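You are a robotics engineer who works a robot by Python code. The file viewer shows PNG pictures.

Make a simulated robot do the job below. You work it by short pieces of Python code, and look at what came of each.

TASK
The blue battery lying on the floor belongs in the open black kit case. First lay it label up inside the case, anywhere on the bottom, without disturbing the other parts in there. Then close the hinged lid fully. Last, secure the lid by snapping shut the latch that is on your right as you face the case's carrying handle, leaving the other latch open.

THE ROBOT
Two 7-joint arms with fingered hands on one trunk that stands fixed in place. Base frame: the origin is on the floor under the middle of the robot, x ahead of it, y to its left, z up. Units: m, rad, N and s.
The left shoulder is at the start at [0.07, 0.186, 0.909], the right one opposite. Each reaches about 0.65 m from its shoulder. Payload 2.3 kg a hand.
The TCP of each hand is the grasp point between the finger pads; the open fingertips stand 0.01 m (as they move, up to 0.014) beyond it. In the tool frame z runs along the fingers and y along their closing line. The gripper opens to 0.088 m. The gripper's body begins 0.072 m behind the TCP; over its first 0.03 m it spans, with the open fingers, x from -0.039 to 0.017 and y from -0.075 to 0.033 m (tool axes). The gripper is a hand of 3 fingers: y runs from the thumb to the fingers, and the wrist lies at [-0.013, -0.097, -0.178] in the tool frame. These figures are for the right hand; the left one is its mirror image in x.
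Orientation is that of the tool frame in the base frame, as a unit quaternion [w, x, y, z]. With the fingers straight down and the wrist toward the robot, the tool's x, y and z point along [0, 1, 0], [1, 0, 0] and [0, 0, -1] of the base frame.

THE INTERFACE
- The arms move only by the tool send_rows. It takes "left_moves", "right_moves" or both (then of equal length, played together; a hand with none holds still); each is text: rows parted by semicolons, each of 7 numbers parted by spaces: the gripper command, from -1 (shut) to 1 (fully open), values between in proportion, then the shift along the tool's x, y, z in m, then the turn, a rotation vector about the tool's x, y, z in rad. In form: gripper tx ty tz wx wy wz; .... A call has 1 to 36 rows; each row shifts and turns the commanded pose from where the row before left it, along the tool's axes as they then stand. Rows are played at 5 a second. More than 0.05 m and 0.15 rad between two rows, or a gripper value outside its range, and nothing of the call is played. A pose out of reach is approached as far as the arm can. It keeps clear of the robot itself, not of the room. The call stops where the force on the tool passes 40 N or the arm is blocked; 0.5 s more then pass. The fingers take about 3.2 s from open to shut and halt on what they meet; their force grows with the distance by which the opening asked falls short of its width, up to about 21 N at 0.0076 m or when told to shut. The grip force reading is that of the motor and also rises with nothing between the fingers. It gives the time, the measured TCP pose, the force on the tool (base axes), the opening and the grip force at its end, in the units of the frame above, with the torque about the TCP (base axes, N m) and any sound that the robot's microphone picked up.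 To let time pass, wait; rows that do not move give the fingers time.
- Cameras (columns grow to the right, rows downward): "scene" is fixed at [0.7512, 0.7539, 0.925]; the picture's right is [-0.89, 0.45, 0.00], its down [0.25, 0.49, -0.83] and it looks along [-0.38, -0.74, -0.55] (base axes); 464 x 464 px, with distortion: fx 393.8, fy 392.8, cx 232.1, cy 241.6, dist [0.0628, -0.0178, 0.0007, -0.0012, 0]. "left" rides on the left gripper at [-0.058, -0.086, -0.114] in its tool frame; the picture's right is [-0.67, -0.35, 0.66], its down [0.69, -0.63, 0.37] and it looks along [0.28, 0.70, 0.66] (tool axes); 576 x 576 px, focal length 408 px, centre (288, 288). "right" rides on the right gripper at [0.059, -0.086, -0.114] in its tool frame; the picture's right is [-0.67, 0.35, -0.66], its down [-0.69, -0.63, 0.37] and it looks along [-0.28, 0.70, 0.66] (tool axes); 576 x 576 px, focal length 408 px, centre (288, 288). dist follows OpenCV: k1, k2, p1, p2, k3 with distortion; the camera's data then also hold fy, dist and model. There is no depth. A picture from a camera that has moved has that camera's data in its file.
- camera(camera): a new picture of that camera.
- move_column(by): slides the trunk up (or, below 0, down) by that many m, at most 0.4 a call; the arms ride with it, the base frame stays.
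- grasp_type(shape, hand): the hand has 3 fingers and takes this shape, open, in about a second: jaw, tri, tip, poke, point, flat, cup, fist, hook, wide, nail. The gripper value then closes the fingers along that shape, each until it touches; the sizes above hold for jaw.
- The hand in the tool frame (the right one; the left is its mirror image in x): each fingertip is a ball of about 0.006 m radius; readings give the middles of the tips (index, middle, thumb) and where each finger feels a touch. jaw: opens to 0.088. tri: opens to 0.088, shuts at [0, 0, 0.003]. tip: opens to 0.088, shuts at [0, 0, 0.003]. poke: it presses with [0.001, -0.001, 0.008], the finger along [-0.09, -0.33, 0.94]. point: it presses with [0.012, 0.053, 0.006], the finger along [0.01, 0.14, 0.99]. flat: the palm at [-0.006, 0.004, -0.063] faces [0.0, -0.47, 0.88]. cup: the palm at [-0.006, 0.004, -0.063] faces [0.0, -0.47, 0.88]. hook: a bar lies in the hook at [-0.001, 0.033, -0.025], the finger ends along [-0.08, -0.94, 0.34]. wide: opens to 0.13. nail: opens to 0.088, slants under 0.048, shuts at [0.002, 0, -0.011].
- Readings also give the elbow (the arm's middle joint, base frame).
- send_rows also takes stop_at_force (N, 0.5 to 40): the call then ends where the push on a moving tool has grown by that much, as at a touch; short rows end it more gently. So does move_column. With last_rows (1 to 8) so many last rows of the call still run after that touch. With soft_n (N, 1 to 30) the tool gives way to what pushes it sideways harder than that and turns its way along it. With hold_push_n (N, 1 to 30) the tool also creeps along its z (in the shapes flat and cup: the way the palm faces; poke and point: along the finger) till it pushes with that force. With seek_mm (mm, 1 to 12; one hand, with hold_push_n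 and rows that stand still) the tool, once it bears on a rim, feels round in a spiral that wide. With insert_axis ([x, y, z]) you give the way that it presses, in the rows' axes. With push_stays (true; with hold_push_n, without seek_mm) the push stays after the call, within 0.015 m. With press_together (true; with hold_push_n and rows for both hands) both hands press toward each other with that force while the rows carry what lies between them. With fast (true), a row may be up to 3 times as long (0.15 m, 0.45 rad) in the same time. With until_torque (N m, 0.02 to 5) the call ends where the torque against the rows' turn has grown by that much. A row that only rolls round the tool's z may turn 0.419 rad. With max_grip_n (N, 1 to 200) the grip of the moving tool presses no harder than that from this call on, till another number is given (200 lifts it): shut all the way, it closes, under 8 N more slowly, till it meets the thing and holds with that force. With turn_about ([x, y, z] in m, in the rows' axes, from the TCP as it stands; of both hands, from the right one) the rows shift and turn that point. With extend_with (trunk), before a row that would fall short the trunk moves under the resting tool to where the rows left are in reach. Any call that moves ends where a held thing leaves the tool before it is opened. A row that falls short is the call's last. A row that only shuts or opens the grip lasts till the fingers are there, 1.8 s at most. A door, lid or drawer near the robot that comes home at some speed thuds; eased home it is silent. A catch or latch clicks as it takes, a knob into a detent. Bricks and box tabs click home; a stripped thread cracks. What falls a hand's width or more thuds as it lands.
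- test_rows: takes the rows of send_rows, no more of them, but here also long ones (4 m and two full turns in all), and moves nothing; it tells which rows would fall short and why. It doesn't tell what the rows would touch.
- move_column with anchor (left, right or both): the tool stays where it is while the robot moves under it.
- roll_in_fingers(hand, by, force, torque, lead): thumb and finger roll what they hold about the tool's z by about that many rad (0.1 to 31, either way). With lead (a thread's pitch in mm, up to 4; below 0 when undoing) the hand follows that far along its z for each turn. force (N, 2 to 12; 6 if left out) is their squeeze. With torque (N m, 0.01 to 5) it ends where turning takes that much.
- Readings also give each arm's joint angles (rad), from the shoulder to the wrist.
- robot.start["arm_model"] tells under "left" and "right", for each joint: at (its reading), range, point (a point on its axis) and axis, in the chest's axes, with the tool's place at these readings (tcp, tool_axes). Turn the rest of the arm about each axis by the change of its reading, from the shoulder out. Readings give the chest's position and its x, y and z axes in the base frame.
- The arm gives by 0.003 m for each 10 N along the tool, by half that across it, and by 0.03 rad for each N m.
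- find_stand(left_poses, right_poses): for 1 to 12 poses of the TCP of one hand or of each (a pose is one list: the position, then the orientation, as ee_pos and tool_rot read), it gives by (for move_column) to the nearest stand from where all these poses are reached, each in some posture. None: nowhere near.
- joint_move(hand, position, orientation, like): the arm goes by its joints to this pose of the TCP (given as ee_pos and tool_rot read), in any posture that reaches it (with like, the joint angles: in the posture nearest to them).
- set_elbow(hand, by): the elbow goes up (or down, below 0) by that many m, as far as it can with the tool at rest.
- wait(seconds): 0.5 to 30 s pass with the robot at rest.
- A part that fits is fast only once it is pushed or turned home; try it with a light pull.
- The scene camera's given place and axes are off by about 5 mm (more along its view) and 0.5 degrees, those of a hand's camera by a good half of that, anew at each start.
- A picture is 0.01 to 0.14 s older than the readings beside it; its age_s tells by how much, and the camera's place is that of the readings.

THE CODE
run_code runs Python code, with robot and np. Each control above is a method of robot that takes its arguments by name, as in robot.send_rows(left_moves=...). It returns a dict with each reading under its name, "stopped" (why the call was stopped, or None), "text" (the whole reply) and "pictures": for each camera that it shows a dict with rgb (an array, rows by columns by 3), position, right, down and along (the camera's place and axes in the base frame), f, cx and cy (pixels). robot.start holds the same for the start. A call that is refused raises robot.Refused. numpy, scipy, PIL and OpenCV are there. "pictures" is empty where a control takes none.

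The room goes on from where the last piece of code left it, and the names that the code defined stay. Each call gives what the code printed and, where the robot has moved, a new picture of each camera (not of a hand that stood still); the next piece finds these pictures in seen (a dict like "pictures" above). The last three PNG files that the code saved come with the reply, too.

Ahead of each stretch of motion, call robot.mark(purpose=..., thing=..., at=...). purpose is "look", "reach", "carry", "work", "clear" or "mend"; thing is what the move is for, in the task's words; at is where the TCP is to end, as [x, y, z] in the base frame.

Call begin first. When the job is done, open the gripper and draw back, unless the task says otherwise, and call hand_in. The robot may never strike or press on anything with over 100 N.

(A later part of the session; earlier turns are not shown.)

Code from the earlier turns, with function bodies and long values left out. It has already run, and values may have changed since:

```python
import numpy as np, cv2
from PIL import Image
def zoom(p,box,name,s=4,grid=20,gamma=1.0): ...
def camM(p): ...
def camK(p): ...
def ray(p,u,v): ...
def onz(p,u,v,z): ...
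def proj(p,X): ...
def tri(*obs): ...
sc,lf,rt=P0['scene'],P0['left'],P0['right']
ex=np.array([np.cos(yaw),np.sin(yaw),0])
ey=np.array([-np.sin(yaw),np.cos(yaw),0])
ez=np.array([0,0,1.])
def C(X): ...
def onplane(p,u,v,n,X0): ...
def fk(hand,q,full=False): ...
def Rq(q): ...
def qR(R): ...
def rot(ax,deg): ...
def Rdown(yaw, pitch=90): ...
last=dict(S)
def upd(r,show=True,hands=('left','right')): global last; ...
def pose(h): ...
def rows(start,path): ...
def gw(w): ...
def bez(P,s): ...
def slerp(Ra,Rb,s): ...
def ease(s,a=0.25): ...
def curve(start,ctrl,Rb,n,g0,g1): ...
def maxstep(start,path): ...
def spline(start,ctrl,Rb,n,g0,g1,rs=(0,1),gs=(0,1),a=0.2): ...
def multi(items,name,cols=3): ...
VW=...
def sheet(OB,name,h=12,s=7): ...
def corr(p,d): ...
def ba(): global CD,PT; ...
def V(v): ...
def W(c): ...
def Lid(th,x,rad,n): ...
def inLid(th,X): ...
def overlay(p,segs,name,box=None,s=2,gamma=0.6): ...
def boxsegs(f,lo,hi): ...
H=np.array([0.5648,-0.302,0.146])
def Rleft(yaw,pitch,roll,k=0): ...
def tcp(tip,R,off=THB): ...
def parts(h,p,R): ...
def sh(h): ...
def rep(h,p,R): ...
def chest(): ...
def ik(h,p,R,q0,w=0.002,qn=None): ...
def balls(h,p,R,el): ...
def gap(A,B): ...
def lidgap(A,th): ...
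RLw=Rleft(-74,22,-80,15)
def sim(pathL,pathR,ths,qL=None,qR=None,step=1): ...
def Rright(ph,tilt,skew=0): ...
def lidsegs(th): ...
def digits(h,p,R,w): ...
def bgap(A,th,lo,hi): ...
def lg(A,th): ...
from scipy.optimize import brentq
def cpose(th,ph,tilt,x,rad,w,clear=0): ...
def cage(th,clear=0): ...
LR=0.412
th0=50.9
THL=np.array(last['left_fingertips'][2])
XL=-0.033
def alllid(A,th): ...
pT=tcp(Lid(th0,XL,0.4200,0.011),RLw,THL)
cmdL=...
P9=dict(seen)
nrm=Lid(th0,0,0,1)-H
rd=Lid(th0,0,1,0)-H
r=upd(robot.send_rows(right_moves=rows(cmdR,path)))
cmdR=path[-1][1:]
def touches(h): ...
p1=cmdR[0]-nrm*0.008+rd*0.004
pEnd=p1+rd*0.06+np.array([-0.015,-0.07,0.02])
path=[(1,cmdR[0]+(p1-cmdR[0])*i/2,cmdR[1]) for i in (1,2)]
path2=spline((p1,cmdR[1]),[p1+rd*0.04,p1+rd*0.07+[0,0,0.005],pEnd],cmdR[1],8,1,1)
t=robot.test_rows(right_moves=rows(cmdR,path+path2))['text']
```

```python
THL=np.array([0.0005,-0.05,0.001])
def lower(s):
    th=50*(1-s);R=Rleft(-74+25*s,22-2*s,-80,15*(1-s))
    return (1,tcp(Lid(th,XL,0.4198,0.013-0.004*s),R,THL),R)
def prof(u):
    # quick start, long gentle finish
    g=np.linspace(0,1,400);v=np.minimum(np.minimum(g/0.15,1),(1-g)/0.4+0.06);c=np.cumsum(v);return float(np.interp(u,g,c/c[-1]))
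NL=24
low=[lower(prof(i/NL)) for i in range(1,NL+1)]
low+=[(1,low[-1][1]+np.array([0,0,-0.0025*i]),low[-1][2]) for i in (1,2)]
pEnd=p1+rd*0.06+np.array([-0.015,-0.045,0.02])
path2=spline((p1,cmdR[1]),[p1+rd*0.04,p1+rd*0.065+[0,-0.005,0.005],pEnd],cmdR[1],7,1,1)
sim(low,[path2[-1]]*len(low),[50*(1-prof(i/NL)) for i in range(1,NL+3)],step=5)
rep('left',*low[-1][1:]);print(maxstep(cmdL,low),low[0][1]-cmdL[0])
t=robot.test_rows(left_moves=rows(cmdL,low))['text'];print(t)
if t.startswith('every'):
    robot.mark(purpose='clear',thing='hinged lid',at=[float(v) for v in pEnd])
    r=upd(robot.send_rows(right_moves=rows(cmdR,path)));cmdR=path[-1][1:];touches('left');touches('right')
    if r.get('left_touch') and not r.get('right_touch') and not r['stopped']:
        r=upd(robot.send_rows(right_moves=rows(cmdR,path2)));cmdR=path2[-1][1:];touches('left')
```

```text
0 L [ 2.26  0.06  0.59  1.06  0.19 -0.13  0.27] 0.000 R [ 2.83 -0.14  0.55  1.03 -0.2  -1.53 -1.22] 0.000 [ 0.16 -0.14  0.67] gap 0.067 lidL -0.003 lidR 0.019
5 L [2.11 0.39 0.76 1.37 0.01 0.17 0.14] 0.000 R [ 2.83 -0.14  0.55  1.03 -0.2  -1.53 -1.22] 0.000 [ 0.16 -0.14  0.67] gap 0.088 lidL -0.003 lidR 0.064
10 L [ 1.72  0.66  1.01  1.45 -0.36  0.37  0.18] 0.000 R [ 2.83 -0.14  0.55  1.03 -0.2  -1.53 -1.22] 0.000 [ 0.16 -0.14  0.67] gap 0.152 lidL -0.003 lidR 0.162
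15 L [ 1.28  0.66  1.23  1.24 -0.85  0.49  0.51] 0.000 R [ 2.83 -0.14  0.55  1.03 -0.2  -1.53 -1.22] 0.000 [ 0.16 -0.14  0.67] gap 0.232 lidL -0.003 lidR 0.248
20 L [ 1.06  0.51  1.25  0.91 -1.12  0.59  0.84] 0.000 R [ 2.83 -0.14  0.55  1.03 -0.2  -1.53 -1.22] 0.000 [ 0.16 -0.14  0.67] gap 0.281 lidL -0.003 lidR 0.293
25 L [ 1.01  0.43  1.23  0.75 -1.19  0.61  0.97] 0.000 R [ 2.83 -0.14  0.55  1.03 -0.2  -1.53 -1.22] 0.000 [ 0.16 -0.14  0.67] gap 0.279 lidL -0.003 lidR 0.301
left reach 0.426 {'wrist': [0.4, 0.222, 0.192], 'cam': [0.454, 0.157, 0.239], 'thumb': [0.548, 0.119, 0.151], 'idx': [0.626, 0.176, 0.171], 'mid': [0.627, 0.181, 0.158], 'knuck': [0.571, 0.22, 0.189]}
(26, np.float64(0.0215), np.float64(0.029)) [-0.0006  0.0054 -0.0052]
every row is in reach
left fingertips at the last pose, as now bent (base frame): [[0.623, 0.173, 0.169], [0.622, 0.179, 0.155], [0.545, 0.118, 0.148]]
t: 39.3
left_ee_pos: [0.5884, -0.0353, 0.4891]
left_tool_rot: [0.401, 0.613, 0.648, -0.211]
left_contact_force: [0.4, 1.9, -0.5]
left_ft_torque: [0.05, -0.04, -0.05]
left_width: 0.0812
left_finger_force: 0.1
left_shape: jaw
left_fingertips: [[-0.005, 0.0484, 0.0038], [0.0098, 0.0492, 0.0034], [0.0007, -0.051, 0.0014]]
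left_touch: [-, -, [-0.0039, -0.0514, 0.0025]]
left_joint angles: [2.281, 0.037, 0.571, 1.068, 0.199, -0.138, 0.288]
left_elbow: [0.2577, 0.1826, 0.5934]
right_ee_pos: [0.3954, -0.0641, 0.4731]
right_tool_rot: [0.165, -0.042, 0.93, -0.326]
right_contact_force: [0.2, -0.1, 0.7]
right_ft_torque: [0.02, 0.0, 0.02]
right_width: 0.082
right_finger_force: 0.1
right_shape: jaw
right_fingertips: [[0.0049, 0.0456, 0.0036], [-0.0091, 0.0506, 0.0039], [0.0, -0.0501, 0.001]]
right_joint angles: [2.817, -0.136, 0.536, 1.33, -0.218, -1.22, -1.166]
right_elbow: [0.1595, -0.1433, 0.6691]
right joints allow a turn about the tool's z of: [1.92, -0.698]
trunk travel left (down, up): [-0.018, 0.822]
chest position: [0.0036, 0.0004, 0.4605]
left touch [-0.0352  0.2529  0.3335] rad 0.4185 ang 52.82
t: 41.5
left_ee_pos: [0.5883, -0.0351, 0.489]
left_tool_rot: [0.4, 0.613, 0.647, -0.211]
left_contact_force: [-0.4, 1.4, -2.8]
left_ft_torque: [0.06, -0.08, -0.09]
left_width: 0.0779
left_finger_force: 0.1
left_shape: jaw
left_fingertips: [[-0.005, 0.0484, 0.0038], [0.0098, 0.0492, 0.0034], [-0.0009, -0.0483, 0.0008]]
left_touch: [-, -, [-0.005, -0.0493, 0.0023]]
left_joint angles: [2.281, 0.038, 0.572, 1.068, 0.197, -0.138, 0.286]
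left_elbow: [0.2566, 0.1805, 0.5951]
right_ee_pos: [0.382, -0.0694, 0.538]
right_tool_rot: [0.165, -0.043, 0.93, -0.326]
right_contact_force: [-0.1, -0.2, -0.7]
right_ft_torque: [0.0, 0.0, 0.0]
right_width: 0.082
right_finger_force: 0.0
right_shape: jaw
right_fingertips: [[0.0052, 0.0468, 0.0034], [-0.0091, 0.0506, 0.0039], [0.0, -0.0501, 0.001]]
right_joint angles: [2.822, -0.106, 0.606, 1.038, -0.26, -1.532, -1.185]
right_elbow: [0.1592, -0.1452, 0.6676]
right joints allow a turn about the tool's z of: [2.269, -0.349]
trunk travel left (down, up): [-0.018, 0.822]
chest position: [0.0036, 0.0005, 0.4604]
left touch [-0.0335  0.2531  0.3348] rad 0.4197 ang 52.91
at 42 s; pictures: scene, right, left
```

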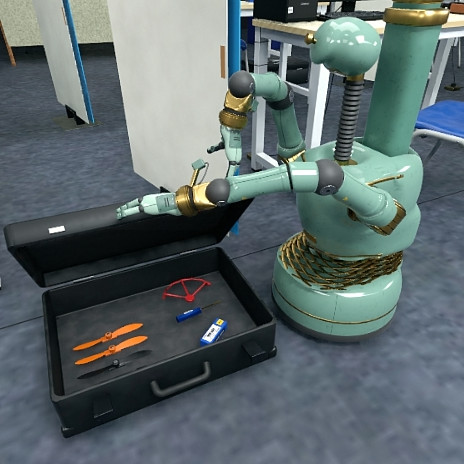

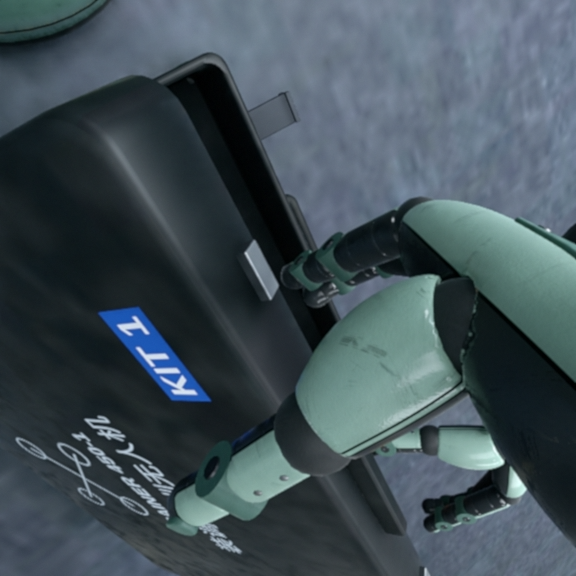

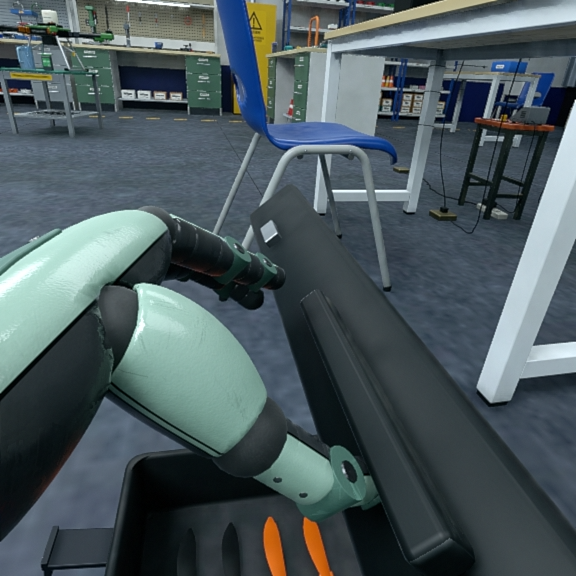

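```python
P10=dict(seen);VW['l10']=(P10['left'],'l');VW['r10']=(P10['right'],'r');VW['l9']=(P9['left'],'l');VW['r9']=(P9['right'],'r')
zoom(P9['left'],(90,260,480,576),'/tmp/1.bmp',2,20,0.7);zoom(P10['left'],(90,260,480,576),'/tmp/2.bmp',2,20,0.7)
Image.fromarray(np.hstack([np.array(Image.open('/tmp/%d.bmp'%i)) for i in (1,2)])).save('a.png')
zoom(P10['right'],(340,390,540,560),'b.png',6,20,0.7)
print(r['text'])
```

```text
t: 41.5
left_ee_pos: [0.5883, -0.0351, 0.489]
left_tool_rot: [0.4, 0.613, 0.647, -0.211]
left_contact_force: [-0.4, 1.4, -2.8]
left_ft_torque: [0.06, -0.08, -0.09]
left_width: 0.0779
left_finger_force: 0.1
left_shape: jaw
left_fingertips: [[-0.005, 0.0484, 0.0038], [0.0098, 0.0492, 0.0034], [-0.0009, -0.0483, 0.0008]]
left_touch: [-, -, [-0.005, -0.0493, 0.0023]]
left_joint angles: [2.281, 0.038, 0.572, 1.068, 0.197, -0.138, 0.286]
left_elbow: [0.2566, 0.1805, 0.5951]
right_ee_pos: [0.382, -0.0694, 0.538]
right_tool_rot: [0.165, -0.043, 0.93, -0.326]
right_contact_force: [-0.1, -0.2, -0.7]
right_ft_torque: [0.0, 0.0, 0.0]
right_width: 0.082
right_finger_force: 0.0
right_shape: jaw
right_fingertips: [[0.0052, 0.0468, 0.0034], [-0.0091, 0.0506, 0.0039], [0.0, -0.0501, 0.001]]
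right_joint angles: [2.822, -0.106, 0.606, 1.038, -0.26, -1.532, -1.185]
right_elbow: [0.1592, -0.1452, 0.6676]
right joints allow a turn about the tool's z of: [2.269, -0.349]
trunk travel left (down, up): [-0.018, 0.822]
chest position: [0.0036, 0.0005, 0.4604]
chest axes: [[1.0, 0.0001, -0.0052], [-0.0001, 1.0, -0.0006], [0.0052, 0.0006, 1.0]]
at 42 s; pictures: a.png, b.png
```

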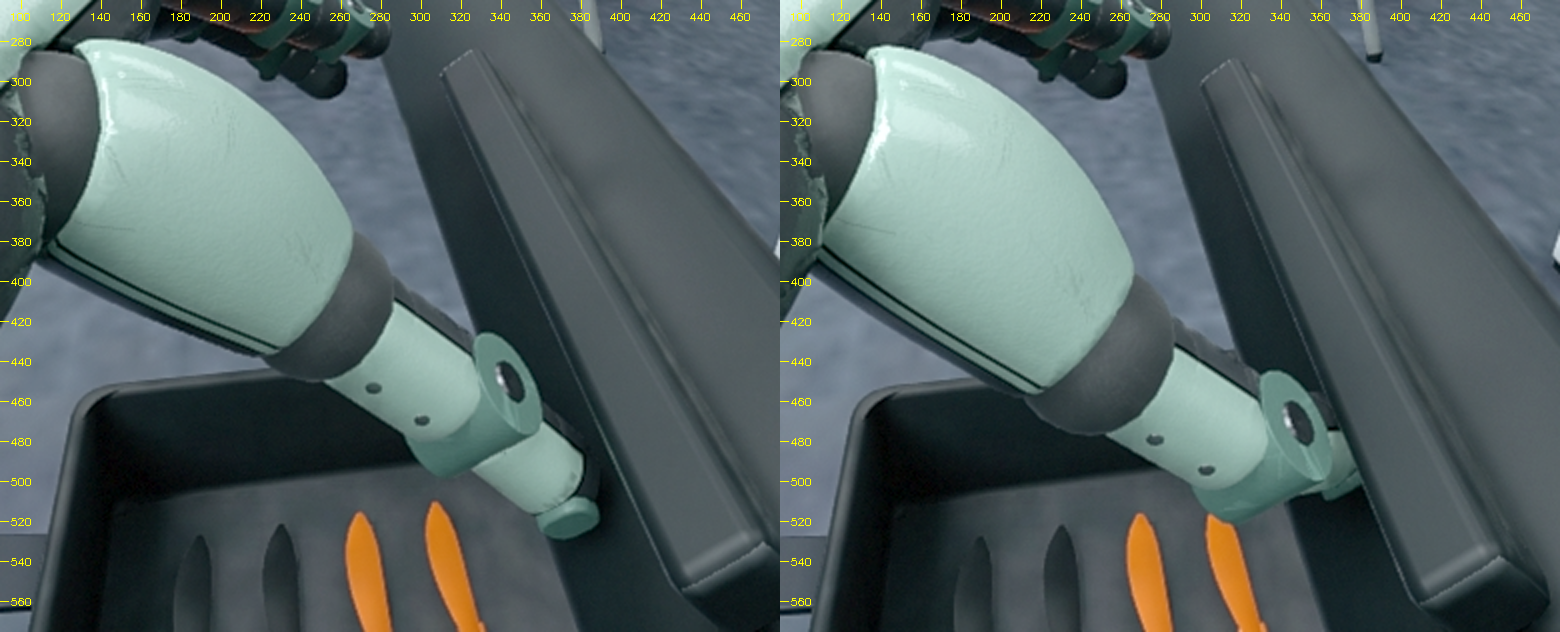

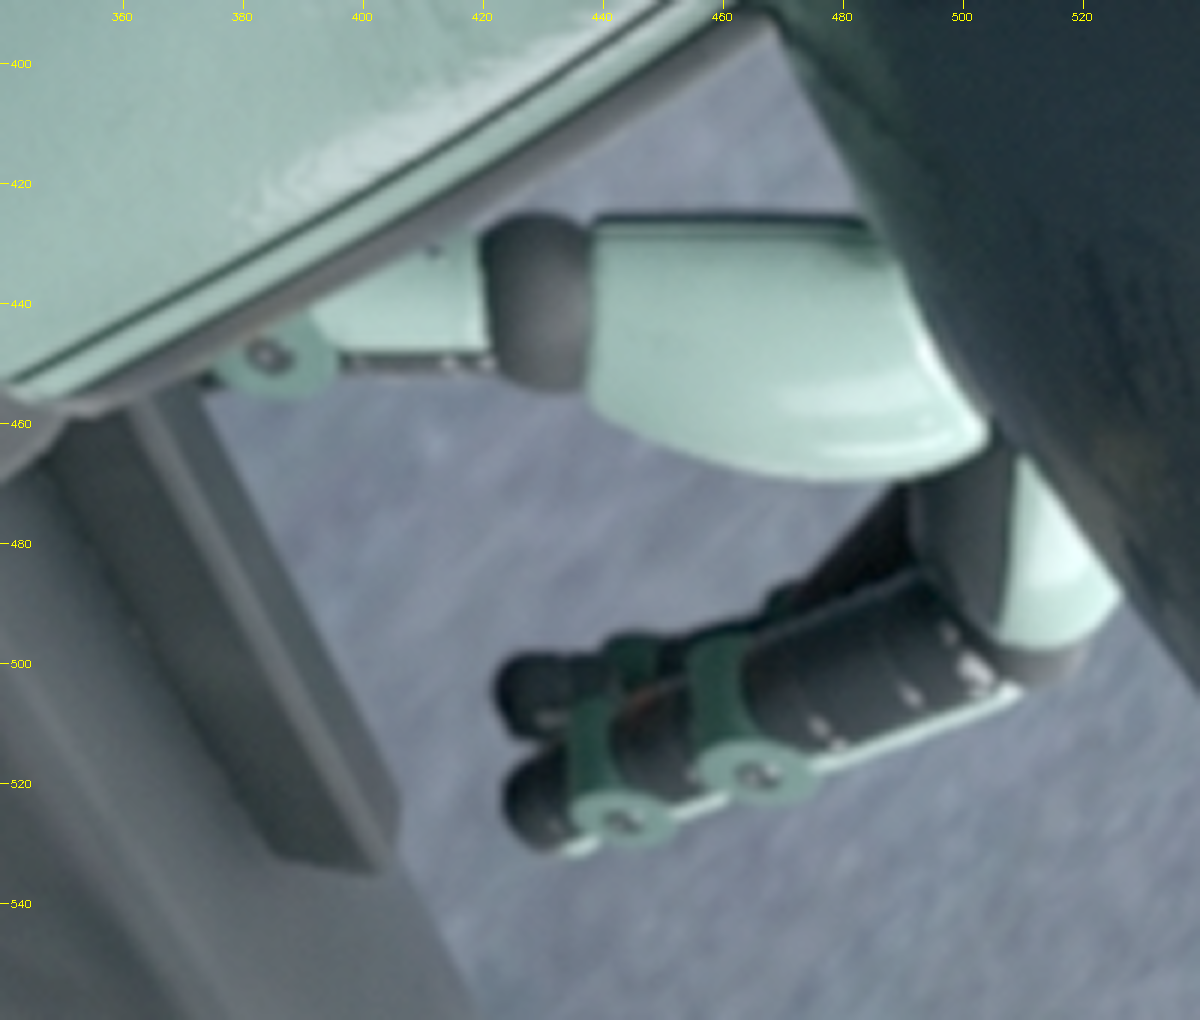

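```python
robot.mark(purpose='work',thing='hinged lid',at=[float(v) for v in low[-1][1]])
r=upd(robot.send_rows(left_moves=rows(cmdL,low)),hands=('left',));cmdL=low[-1][1:];touches('left')
p,R=pose('left');print(cmdL[0],[inLid(0,p+R@t) for t in np.array(last['left_fingertips'])])
```

```text
t: 48.4
left_ee_pos: [0.582, 0.15, 0.1558]
left_tool_rot: [0.541, 0.403, 0.713, -0.191]
left_contact_force: [0.2, 0.9, 0.2]
left_ft_torque: [-0.02, 0.04, -0.02]
left_width: 0.0775
left_finger_force: 0.1
left_shape: jaw
left_fingertips: [[-0.005, 0.0484, 0.0038], [0.0098, 0.0492, 0.0034], [-0.0031, -0.046, 0.0015]]
left_touch: [-, -, [-0.0069, -0.0508, 0.0072]]
left_joint angles: [0.998, 0.45, 1.25, 0.801, -1.18, 0.625, 0.929]
left_elbow: [0.2456, 0.2653, 0.3369]
left joints allow a turn about the tool's z of: [0.175, -1.047]
trunk travel left (down, up): [-0.018, 0.822]
chest position: [0.0033, 0.0008, 0.4604]
left touch [-0.0333  0.4128  0.0054] rad 0.4128 ang 0.75
[0.5865 0.1493 0.159 ] [array([0.0395, 0.4785, 0.0211]), array([0.0383, 0.4847, 0.0076]), array([-0.0337,  0.4211,  0.0046])]
at 49 s; pictures: scene, left
```

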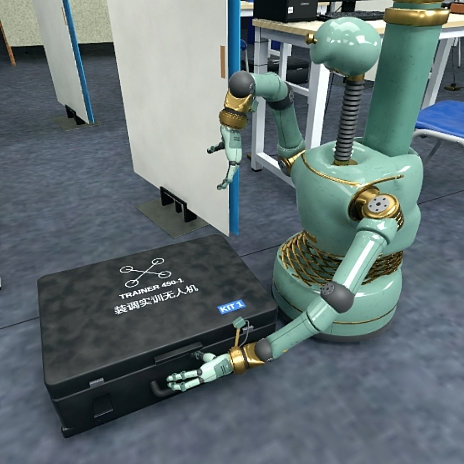

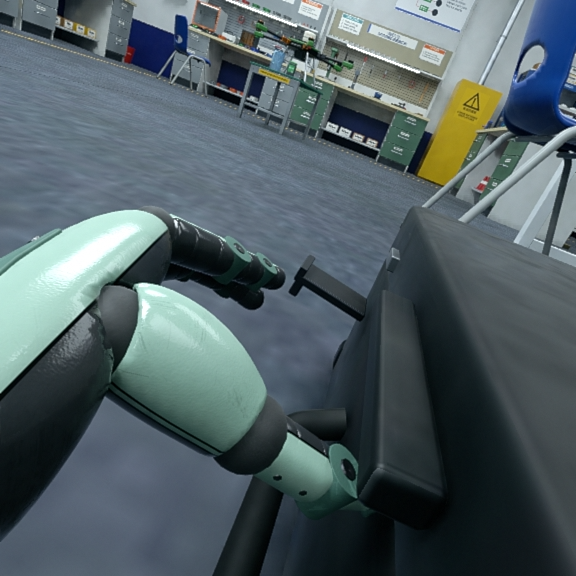

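```python
P11=dict(seen);VW['l11']=(P11['left'],'l');VW['s11']=(P11['scene'],'s')
overlay(V('l11'),lidsegs(0),'a.png',(250,190,500,576),3,0.5)
zoom(P11['left'],(280,235,420,345),'b.png',8,10,0.5)
zoom(P11['scene'],(20,290,300,450),'c.png',4,20,0.55)
print([C(onplane(V('l11'),u,v,ex,H+ex*0.17)) for u,v in [(289,292),(297,296),(308,256),(314,261),(361,321),(367,311),(303,284),(308,274)]])
```

```text
[array([ 0.17  ,  0.4815, -0.0391]), array([ 0.17  ,  0.4742, -0.0395]), array([ 0.17  ,  0.478 , -0.0047]), array([ 0.17  ,  0.4721, -0.0066]), array([ 0.17  ,  0.4192, -0.0373]), array([ 0.17  ,  0.4184, -0.0275]), array([ 0.17  ,  0.4733, -0.0279]), array([ 0.17  ,  0.4727, -0.0184])]
at 49 s; pictures: a.png, b.png, c.png
```

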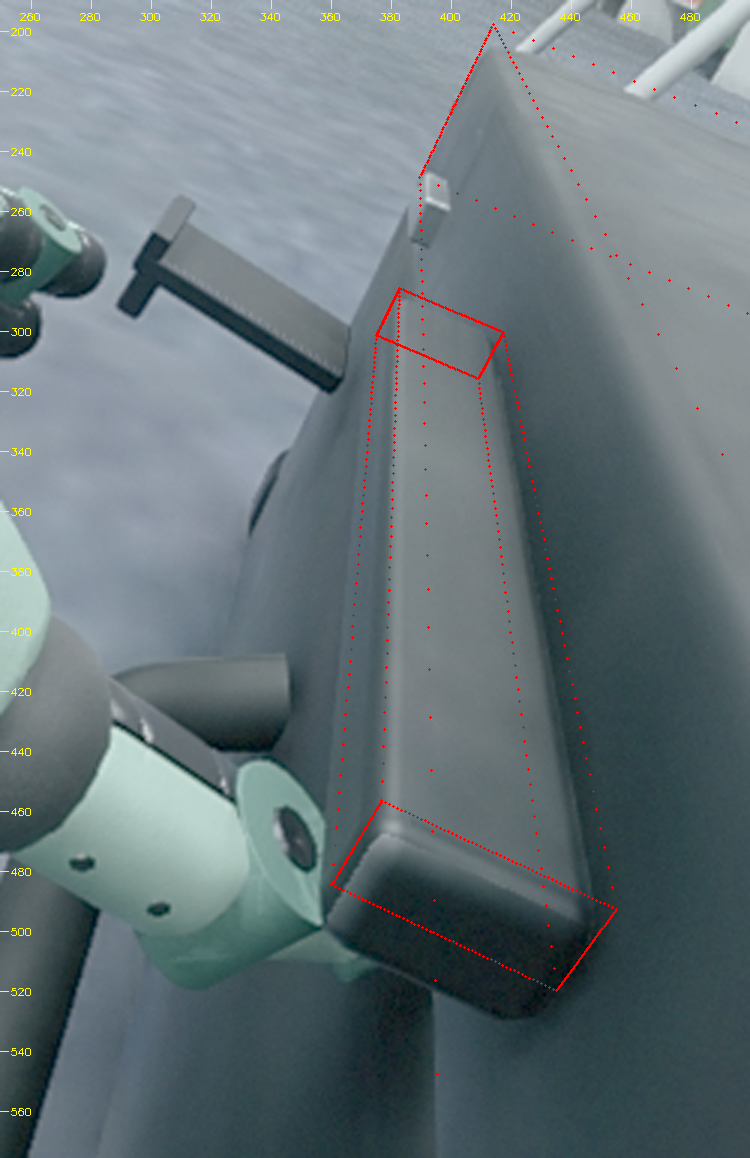

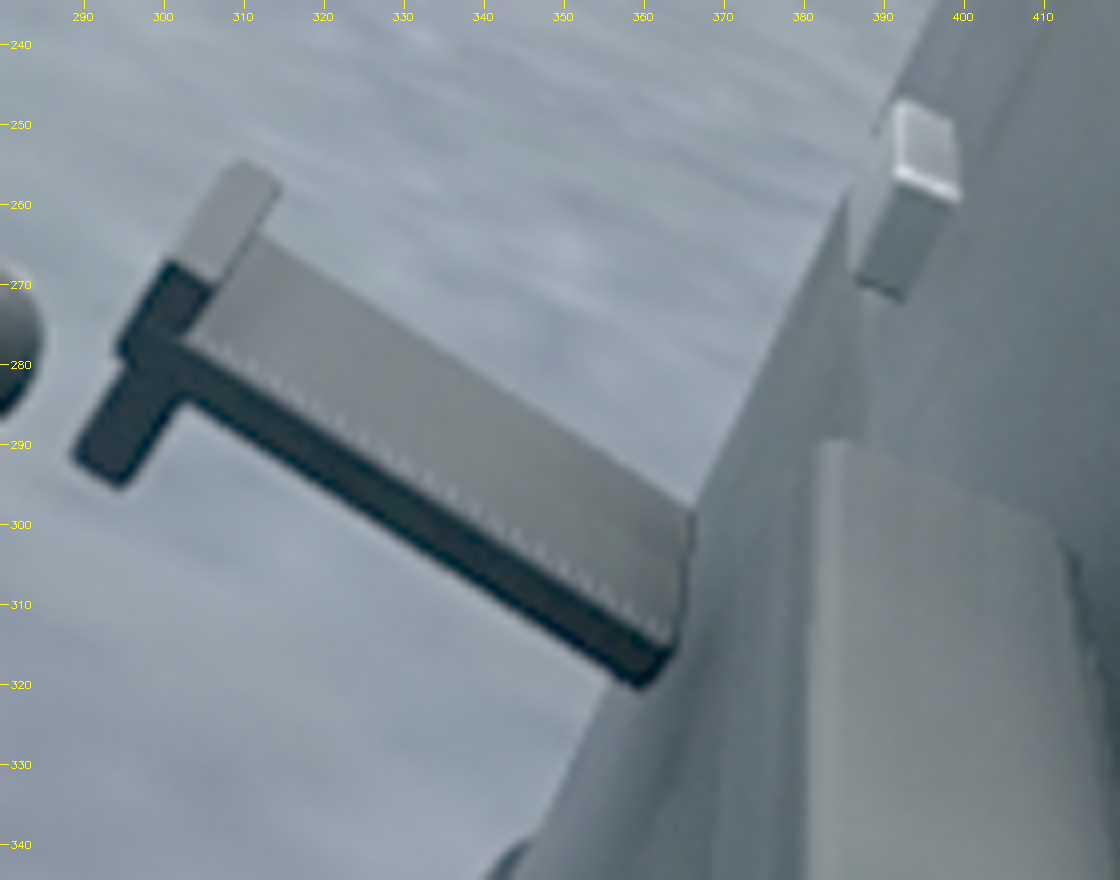

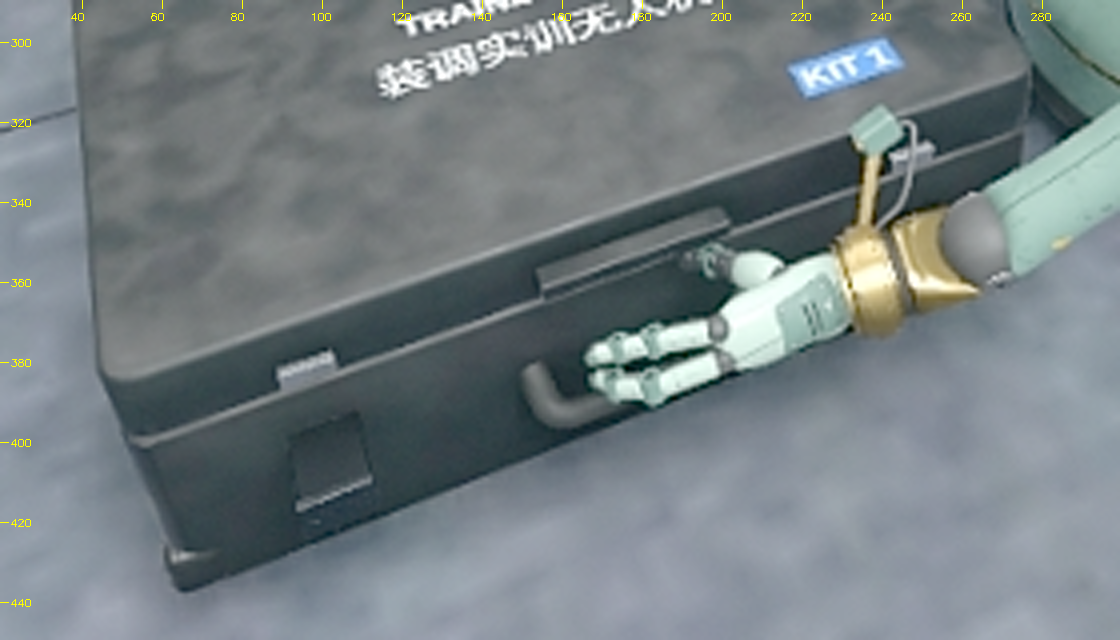

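```python
PV=np.array([0.420,-0.034]);XLt=-0.191
def Fl(ph,x,a,b):
    t=np.radians(ph);return W([x,PV[0]+a*np.sin(t)+b*np.cos(t),PV[1]+a*np.cos(t)-b*np.sin(t)])
def inFl(ph,X):
    c=C(X);t=np.radians(ph);d=c[1:]-PV;return np.array([c[0],d[0]*np.sin(t)+d[1]*np.cos(t),d[0]*np.cos(t)-d[1]*np.sin(t)])
FB=[((XLt-.02,0,-.003),(XLt+.02,.06,.003)),((XLt-.02,.053,-.010),(XLt+.02,.0605,.015))]
def flapsegs(ph): return sum([boxsegs(lambda *a:Fl(ph,*a),*b) for b in FB],[])
def fgap(A,ph):
    c=np.array([inFl(ph,a[:3]) for a in A]);o=[]
    for lo,hi in FB:
        q=np.maximum(np.array(lo)-c,c-hi);o.append((np.linalg.norm(np.maximum(q,0),axis=1)+np.minimum(q.max(1),0)-A[:,3]).min())
    return min(o)
def cgap(A): return min(bgap(A,0,[-0.285,0,-0.146],[0.285,0.412,0.056]),bgap(A,0,[-0.06,LR,0.02],[0.06,0.430,0.030]),bgap(A,0,[-0.075,LR,-0.085],[0.075,0.455,-0.058]))
overlay(V('l2'),flapsegs(80),'a.png',(20,80,160,230),5,0.5);overlay(V('l1'),flapsegs(80),'b.png',(416,280,576,420),5,0.6)
IDX=np.array([-0.005,0.006,0.003])
def lpose(ph,clear=0):
    s=(80-ph)/80;R=Rleft(-72-13*s,12,-82)
    f=lambda b:tcp(Fl(ph,XLt+0.005,0.046-0.005*min(1,1.5*s),b),R,IDX)
    b=brentq(lambda b:min(fgap(d,ph) for d in digits('left',f(b),R,0.0))-clear,0.004,0.06)
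    return (-1,f(b),R)
u0=lpose(80,0.006)
cm=(cmdL[0],cmdL[1])
tr=spline(cm,[cm[0]+ey*0.05+ex*0.0,cm[0]+ey*0.085-ex*0.05+[0,0,-0.01],u0[1]+ey*0.075+ex*0.03+[0,0,0.005],u0[1]+ey*0.03,u0[1]],u0[2],20,1,-1,rs=(0.1,0.85),gs=(0.0,0.7))
for g,p,R in tr:
    A=np.vstack(digits('left',p,R,(g+1)*0.044)+[balls('left',p,R,sh('left'))[20:40],balls('left',p,R,sh('left'))[-1:]]);B=np.vstack(digits('left',p,R,min(0.088,(g+1)*0.044+0.03)))
    print('%.2f'%g,C(p),'flap %.3f %.3f case %.3f reach %.3f'%(fgap(A,80),fgap(B,80),cgap(A),np.linalg.norm(parts('left',p,R)['wrist']-sh('left'))))
PH=np.linspace(80,0,11);up=[lpose(ph) for ph in PH]
for ph,(g,p,R) in zip(PH,up): print(ph,C(p),inFl(ph,p+R@IDX),[round(float(fgap(d,ph)),4) for d in digits('left',p,R,0)])
print(maxstep(cm,tr),robot.test_rows(left_moves=rows(cm,tr+up))['text'])
```

```text
0.98 [0.0043 0.4542 0.013 ] flap 0.032 0.111 case 0.004 reach 0.427
0.91 [0.004  0.4611 0.0129] flap 0.036 0.112 case 0.007 reach 0.427
0.80 [0.0026 0.4727 0.0126] flap 0.042 0.113 case 0.014 reach 0.428
0.64 [-0.0017  0.4883  0.0116] flap 0.053 0.113 case 0.028 reach 0.428
0.46 [-0.011   0.5042  0.0093] flap 0.065 0.109 case 0.047 reach 0.429
0.29 [-0.0243  0.5165  0.0054] flap 0.075 0.099 case 0.062 reach 0.430
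0.11 [-0.0399  0.5251  0.0003] flap 0.081 0.090 case 0.068 reach 0.431
-0.07 [-0.0564  0.5311 -0.0058] flap 0.084 0.080 case 0.072 reach 0.432
-0.25 [-0.0731  0.5355 -0.0128] flap 0.084 0.070 case 0.075 reach 0.434
-0.43 [-0.0899  0.5384 -0.0202] flap 0.075 0.061 case 0.081 reach 0.437
-0.61 [-0.1068  0.5399 -0.0279] flap 0.067 0.052 case 0.087 reach 0.441
-0.79 [-0.1237  0.5397 -0.0356] flap 0.059 0.046 case 0.092 reach 0.444
-0.96 [-0.1406  0.5374 -0.0431] flap 0.051 0.042 case 0.097 reach 0.447
-1.00 [-0.157   0.5319 -0.0499] flap 0.043 0.038 case 0.102 reach 0.449
-1.00 [-0.1719  0.5223 -0.0553] flap 0.035 0.032 case 0.101 reach 0.447
-1.00 [-0.1834  0.5082 -0.0588] flap 0.023 0.024 case 0.087 reach 0.440
-1.00 [-0.1897  0.4933 -0.0603] flap 0.014 0.015 case 0.072 reach 0.433
-1.00 [-0.1918  0.4819 -0.0608] flap 0.009 0.009 case 0.061 reach 0.429
-1.00 [-0.1923  0.475  -0.0609] flap 0.007 0.007 case 0.054 reach 0.426
-1.00 [-0.1924  0.4726 -0.0609] flap 0.006 0.006 case 0.051 reach 0.425
80.0 [-0.1924  0.4716 -0.0548] [-0.186   0.046   0.0241] [0.0069, -0.0, 0.0169]
72.0 [-0.1923  0.4721 -0.046 ] [-0.186   0.0452  0.022 ] [0.0067, 0.0, 0.0159]
64.0 [-0.1923  0.4712 -0.0378] [-0.186   0.0445  0.0203] [0.0062, -0.0, 0.0153]
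56.0 [-0.1922  0.4694 -0.0304] [-0.186   0.0438  0.019 ] [0.0063, 0.0, 0.0153]
48.0 [-0.1921  0.4664 -0.0234] [-0.186   0.043   0.0177] [0.0064, 0.0, 0.0154]
40.0 [-0.1921  0.4622 -0.017 ] [-0.186   0.0422  0.016 ] [0.0066, 0.0, 0.0155]
32.0 [-0.192   0.4568 -0.0113] [-0.186   0.0415  0.014 ] [0.0069, 0.0, 0.0156]
24.0 [-0.1919  0.4505 -0.0064] [-0.186   0.041   0.0118] [0.0058, 0.0, 0.012]
16.0 [-0.1919  0.4437 -0.0023] [-0.186   0.041   0.0096] [0.0031, 0.0, 0.0082]
8.0 [-0.1918  0.4371  0.0004] [-0.186   0.041   0.0081] [0.0011, 0.0, 0.005]
0.0 [-0.1917  0.4315  0.002 ] [-0.186   0.041   0.0081] [0.0005, 0.0, 0.0031]
(20, np.float64(0.0186), np.float64(0.041)) left hand would fall short: row 14 (row 14: the arm is stretched; short by 0.018 m and 0.035 rad; another posture of the arm reaches the last pose; with extend_with the robot looks for a place from which the rows are in reach)
left fingertips at the last pose, as now bent (base frame): [[0.434, 0.134, 0.158], [0.437, 0.137, 0.143], [0.339, 0.13, 0.142]]
at 51 s; pictures: scene, a.png, b.png
```

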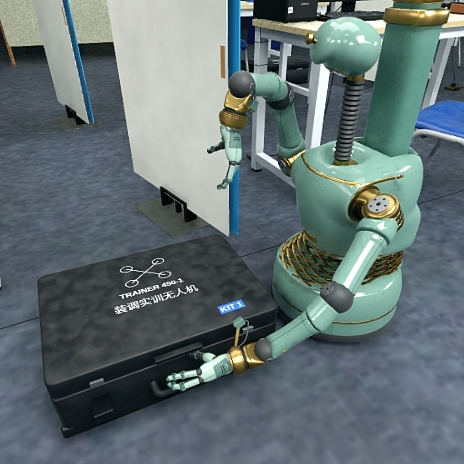

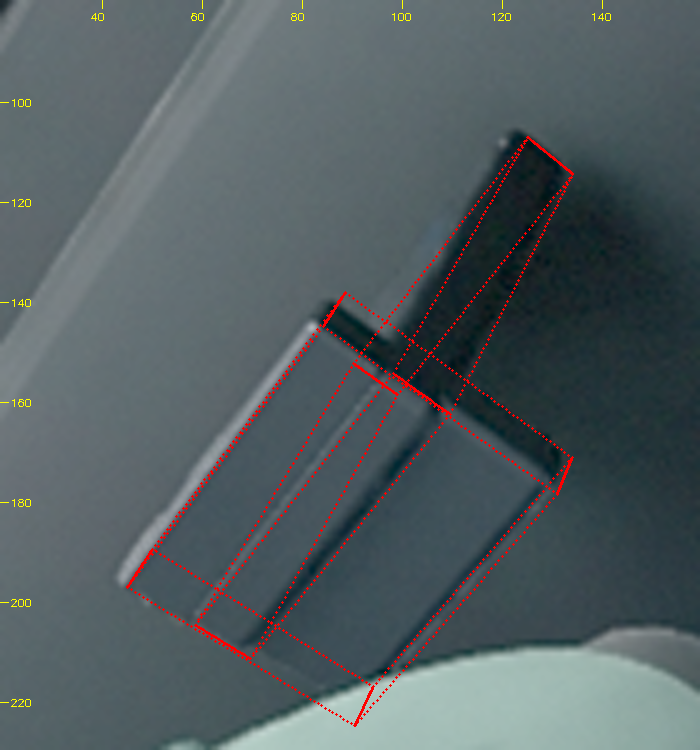

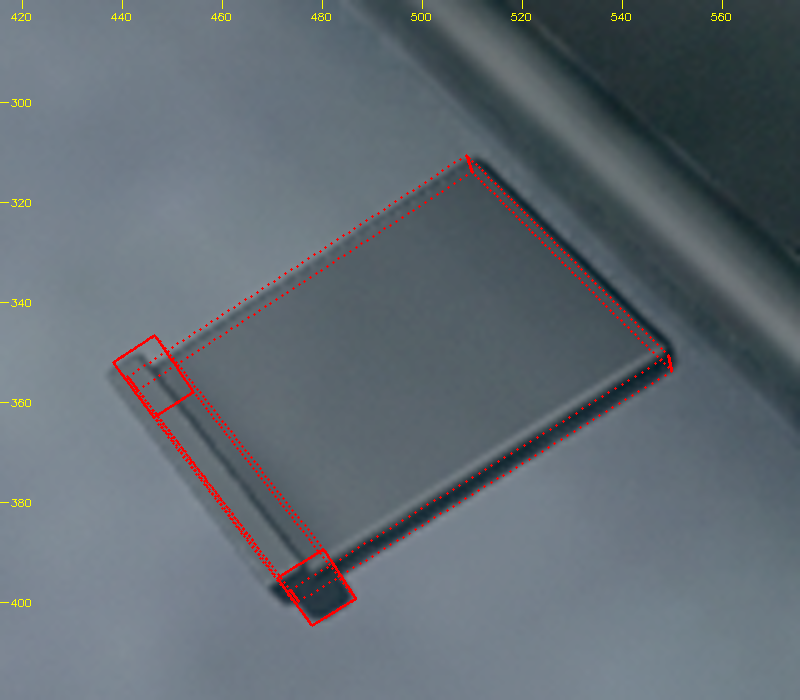

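```python
def lpose(ph,clear=0):
    s=(80-ph)/80;R=Rleft(-68-16*min(1,1.2*s),17-4*min(1,1.2*s),-82)
    f=lambda b:tcp(Fl(ph,XLt+0.005,0.046-0.004*min(1,1.5*s),b),R,IDX)
    b=brentq(lambda b:min(fgap(d,ph) for d in digits('left',f(b),R,0.0))-clear,0.004,0.06)
    return (-1,f(b),R)
u0=lpose(80,0.005)
tr=spline(cm,[cm[0]+ey*0.045,cm[0]+ey*0.07-ex*0.05+[0,0,-0.005],u0[1]+ey*0.06+ex*0.03+[0,0,0.005],u0[1]+ey*0.025,u0[1]],u0[2],19,1,-1,rs=(0.1,0.95),gs=(0.0,0.75))
o=[]
for g,p,R in tr:
    A=np.vstack(digits('left',p,R,(g+1)*0.044)+[balls('left',p,R,sh('left'))[20:40],balls('left',p,R,sh('left'))[-1:]]);B=np.vstack(digits('left',p,R,min(0.088,(g+1)*0.044+0.03)))
    o.append([fgap(A,80),fgap(B,80),cgap(A),np.linalg.norm(parts('left',p,R)['wrist']-sh('left'))])
o=np.array(o);print(o.T.round(3))
up=[lpose(ph) for ph in PH]
t=robot.test_rows(left_moves=rows(cm,tr+up))['text'];print(t)
if t.startswith('every') and o[:,:3].min()>0.002:
    robot.mark(purpose='reach',thing='right latch',at=[float(v) for v in u0[1]])
    r=upd(robot.send_rows(left_moves=rows(cm,tr)),hands=('left',));cmdL=tr[-1][1:];touches('left')
    p,R=pose('left');print(cmdL[0],[inFl(80,p+R@t) for t in np.array(last['left_fingertips'])])
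```

```text
[[0.032 0.036 0.043 0.053 0.061 0.067 0.069 0.069 0.069 0.06  0.05  0.042 0.035 0.029 0.022 0.014 0.009 0.006 0.005]
 [0.111 0.112 0.113 0.111 0.103 0.09  0.078 0.067 0.056 0.045 0.036 0.029 0.026 0.024 0.021 0.016 0.01  0.007 0.006]
 [0.004 0.007 0.014 0.029 0.045 0.057 0.062 0.063 0.067 0.072 0.079 0.083 0.09  0.096 0.086 0.072 0.061 0.054 0.051]
 [0.427 0.427 0.428 0.427 0.424 0.421 0.418 0.416 0.416 0.416 0.417 0.419 0.42  0.42  0.417 0.412 0.408 0.405 0.404]]
every row is in reach
left fingertips at the last pose, as now bent (base frame): [[0.434, 0.134, 0.158], [0.437, 0.138, 0.144], [0.341, 0.129, 0.143]]
t: 58.6
left_ee_pos: [0.3871, 0.1769, 0.0836]
left_tool_rot: [0.513, 0.494, 0.635, -0.298]
left_contact_force: [0.8, 0.9, 1.1]
left_ft_torque: [0.01, -0.02, -0.02]
left_width: 0.0
left_finger_force: 2.9
left_shape: jaw
left_fingertips: [[-0.0051, 0.0009, 0.004], [0.0085, 0.0025, 0.0029], [0.0012, -0.006, 0.0016]]
left_joint angles: [0.702, 0.764, 1.04, 1.072, -1.676, 1.11, 1.201]
left_elbow: [0.1785, 0.3274, 0.3154]
left joints allow a turn about the tool's z of: [0.349, -2.443]
trunk travel left (down, up): [-0.018, 0.822]
chest position: [0.0019, 0.0008, 0.4612]
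[0.3904 0.1777 0.0852] [array([-0.1936,  0.0419,  0.0324]), array([-0.1925,  0.0456,  0.0456]), array([-0.2008,  0.0424,  0.0387])]
at 59 s; pictures: scene, left
```

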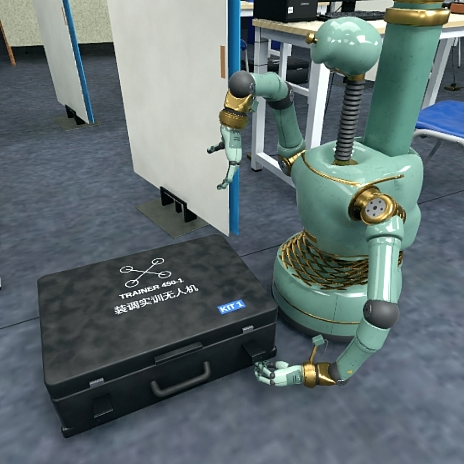

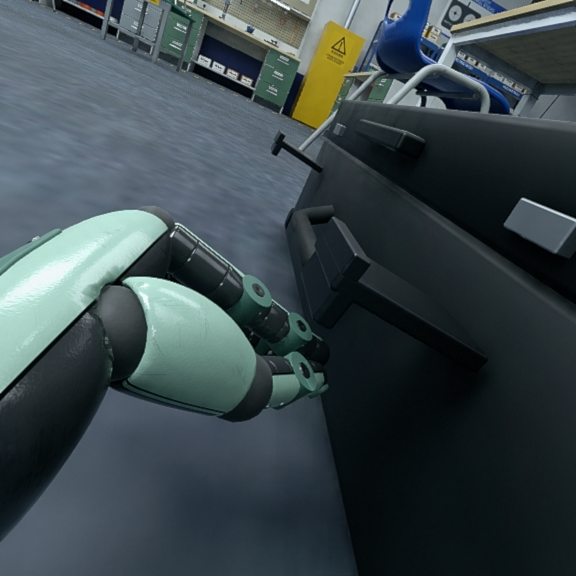

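```python
P12=dict(seen);VW['l12']=(P12['left'],'l')
phs=[80,73,64,54,44,34,25,18,12,7,3,0]
up=[lpose(ph) for ph in phs]
up=[(g,p+ex*0.005*min(1,(i+1)/4)+np.array([0,0,0.001]),R) for i,(g,p,R) in enumerate(up)]
up+=[(-1,up[-1][1]-ey*0.0015,up[-1][2])]
print(maxstep(cmdL,up))
robot.mark(purpose='work',thing='right latch',at=[float(v) for v in up[-1][1]])
r=upd(robot.send_rows(left_moves=rows(cmdL,up)),hands=('left',));cmdL=up[-1][1:];touches('left')
p,R=pose('left');print(cmdL[0],[inFl(0,p+R@t) for t in np.array(last['left_fingertips'])])
```

```text
(13, np.float64(0.01), np.float64(0.043))
t: 62.9
left_ee_pos: [0.3926, 0.1384, 0.1495]
left_tool_rot: [0.491, 0.558, 0.548, -0.383]
left_contact_force: [3.1, 12.7, 0.0]
left_ft_torque: [-0.1, 0.0, 0.01]
left_width: 0.0
left_finger_force: 13.7
left_shape: jaw
left_fingertips: [[-0.006, -0.0049, 0.0012], [0.0085, 0.0025, 0.0029], [0.0019, -0.0004, 0.0013]]
left_touch: [[-0.0085, -0.004, 0.0018], -, -]
left_joint angles: [1.0, 0.852, 0.904, 1.292, -1.904, 1.033, 1.353]
left_elbow: [0.2011, 0.347, 0.3616]
left joints allow a turn about the tool's z of: [0.524, -1.396]
trunk travel left (down, up): [-0.018, 0.822]
chest position: [0.0026, 0.0016, 0.4601]
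heard: click
left touch [-0.1935  0.4292  0.0108] rad 0.4293 ang 1.44
[0.3947 0.1349 0.15  ] [array([-0.1942,  0.0424,  0.0103]), array([-0.1853,  0.029 ,  0.013 ]), array([-0.189 ,  0.0353,  0.0126])]
at 63 s; pictures: scene, left
```

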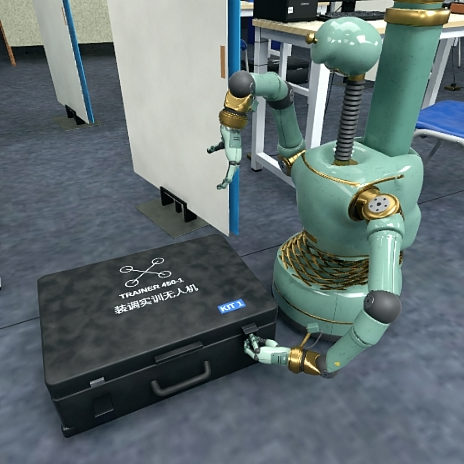

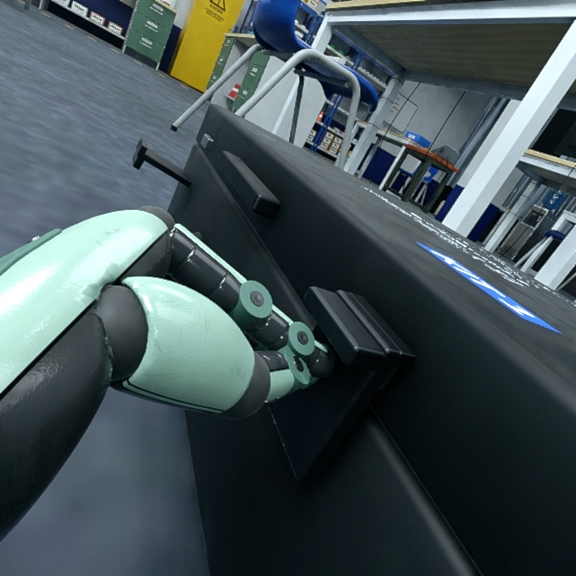

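```python
P13=dict(seen);VW['l13']=(P13['left'],'l')
overlay(V('l13'),flapsegs(0),'a.png',(250,260,450,500),4,0.5)
pE=cmdL[0]+ey*0.11+np.array([-0.01,0,0.06])
out=spline(cmdL,[cmdL[0]+ey*0.04-ez*0.001,cmdL[0]+ey*0.085+ez*0.005,pE],cmdL[1],14,-1,1,gs=(0.12,1.0))
t=robot.test_rows(left_moves=rows(cmdL,out))['text'];print(t)
if t.startswith('every'):
    robot.mark(purpose='clear',thing='right latch',at=[float(v) for v in pE])
    r=upd(robot.send_rows(left_moves=rows(cmdL,out)));cmdL=out[-1][1:]
```

```text
every row is in reach
left fingertips at the last pose, as now bent (base frame): [[0.381, 0.241, 0.212], [0.391, 0.24, 0.2], [0.386, 0.242, 0.205]]
t: 69.0
left_ee_pos: [0.3853, 0.2433, 0.2094]
left_tool_rot: [0.492, 0.56, 0.546, -0.383]
left_contact_force: [-0.1, 0.0, -0.6]
left_ft_torque: [-0.02, -0.01, 0.0]
left_width: 0.0805
left_finger_force: 0.0
left_shape: jaw
left_fingertips: [[-0.0048, 0.0473, 0.0033], [0.0098, 0.0491, 0.0032], [0.0, -0.05, 0.0007]]
left_joint angles: [1.253, 1.147, 0.752, 1.276, -2.178, 1.155, 1.696]
left_elbow: [0.1693, 0.3886, 0.4086]
right_ee_pos: [0.3823, -0.0695, 0.5383]
right_tool_rot: [0.165, -0.042, 0.93, -0.326]
right_contact_force: [-0.4, -0.4, -0.4]
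right_ft_torque: [0.0, 0.01, -0.02]
right_width: 0.082
right_finger_force: 0.1
right_shape: jaw
right_fingertips: [[0.0046, 0.0482, 0.0032], [-0.0091, 0.0506, 0.0039], [0.0, -0.0501, 0.001]]
right_joint angles: [2.817, -0.105, 0.604, 1.038, -0.262, -1.532, -1.189]
right_elbow: [0.1593, -0.1483, 0.669]
left joints allow a turn about the tool's z of: [0.524, -1.222]
trunk travel left (down, up): [-0.018, 0.822]
chest position: [0.0022, 0.0013, 0.4597]
at 69 s; pictures: scene, left, a.png
```

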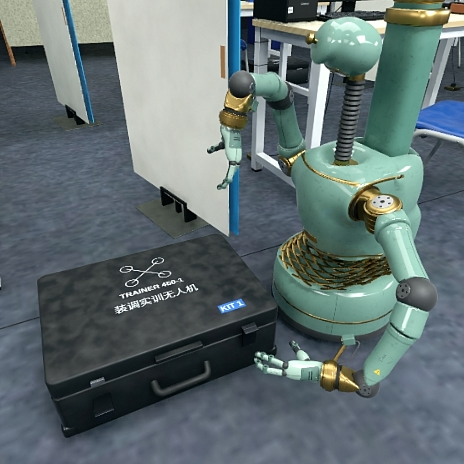

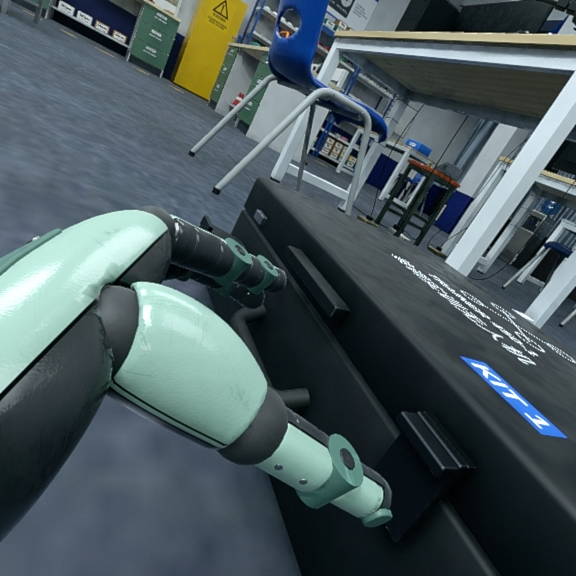

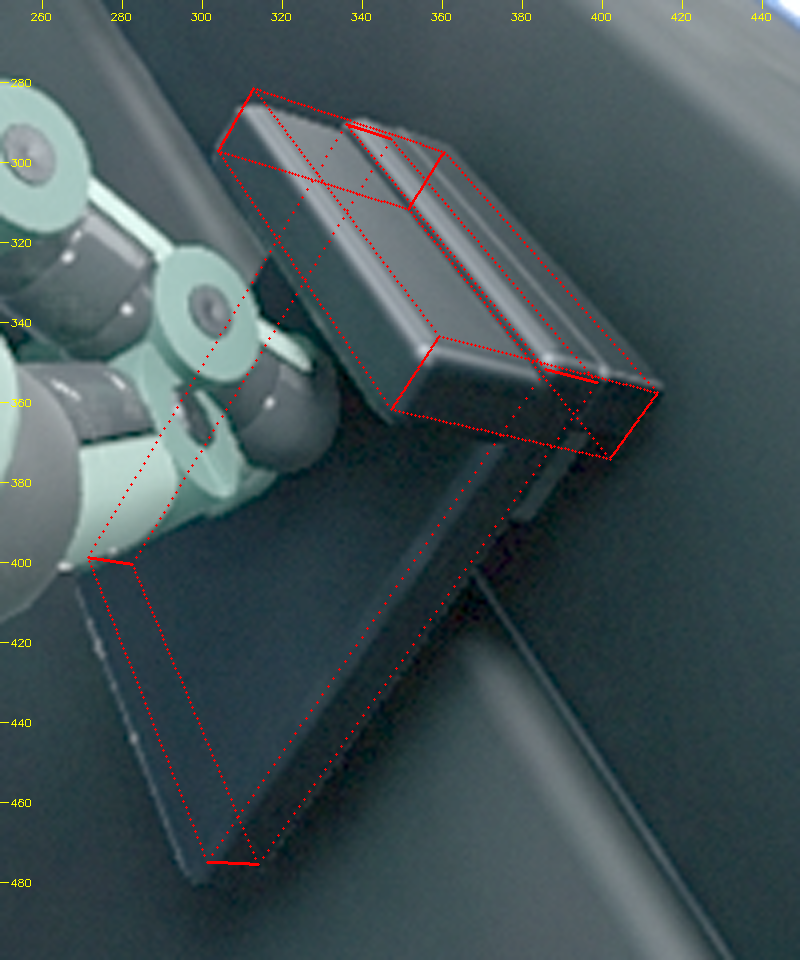

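```python
P14=dict(seen);VW['l14']=(P14['left'],'l')
overlay(V('l14'),flapsegs(0),'a.png',(350,380,520,560),5,0.5)
zoom(sc,(100,150,260,260),'/tmp/1.bmp',5,10,0.9);zoom(P14['scene'],(100,150,260,260),'/tmp/2.bmp',5,10,0.9)
Image.fromarray(np.vstack([np.array(Image.open('/tmp/%d.bmp'%i)) for i in (1,2)])).save('b.png')
zoom(P14['scene'],(20,290,300,450),'c.png',4,20,0.55)
def blue(p):
    a=p['rgb'].astype(int);m=(a[...,2]-a[...,0]>55)&(a[...,1]-a[...,0]>35);m[:, :222]=0;m[:,245:]=0;m[:215]=0;m[245:]=0
    v,u=np.nonzero(m);return u.max(),v.max()
a,b=blue(sc),blue(P14['scene']);print(a,b,np.linalg.norm(onz(V('sc'),*a,0.07)-onz(V('sc'),*b,0.07)))
```

```text
(np.int64(236), np.int64(237)) (np.int64(238), np.int64(234)) 0.023686411067482194
at 69 s; pictures: a.png, b.png, c.png
```

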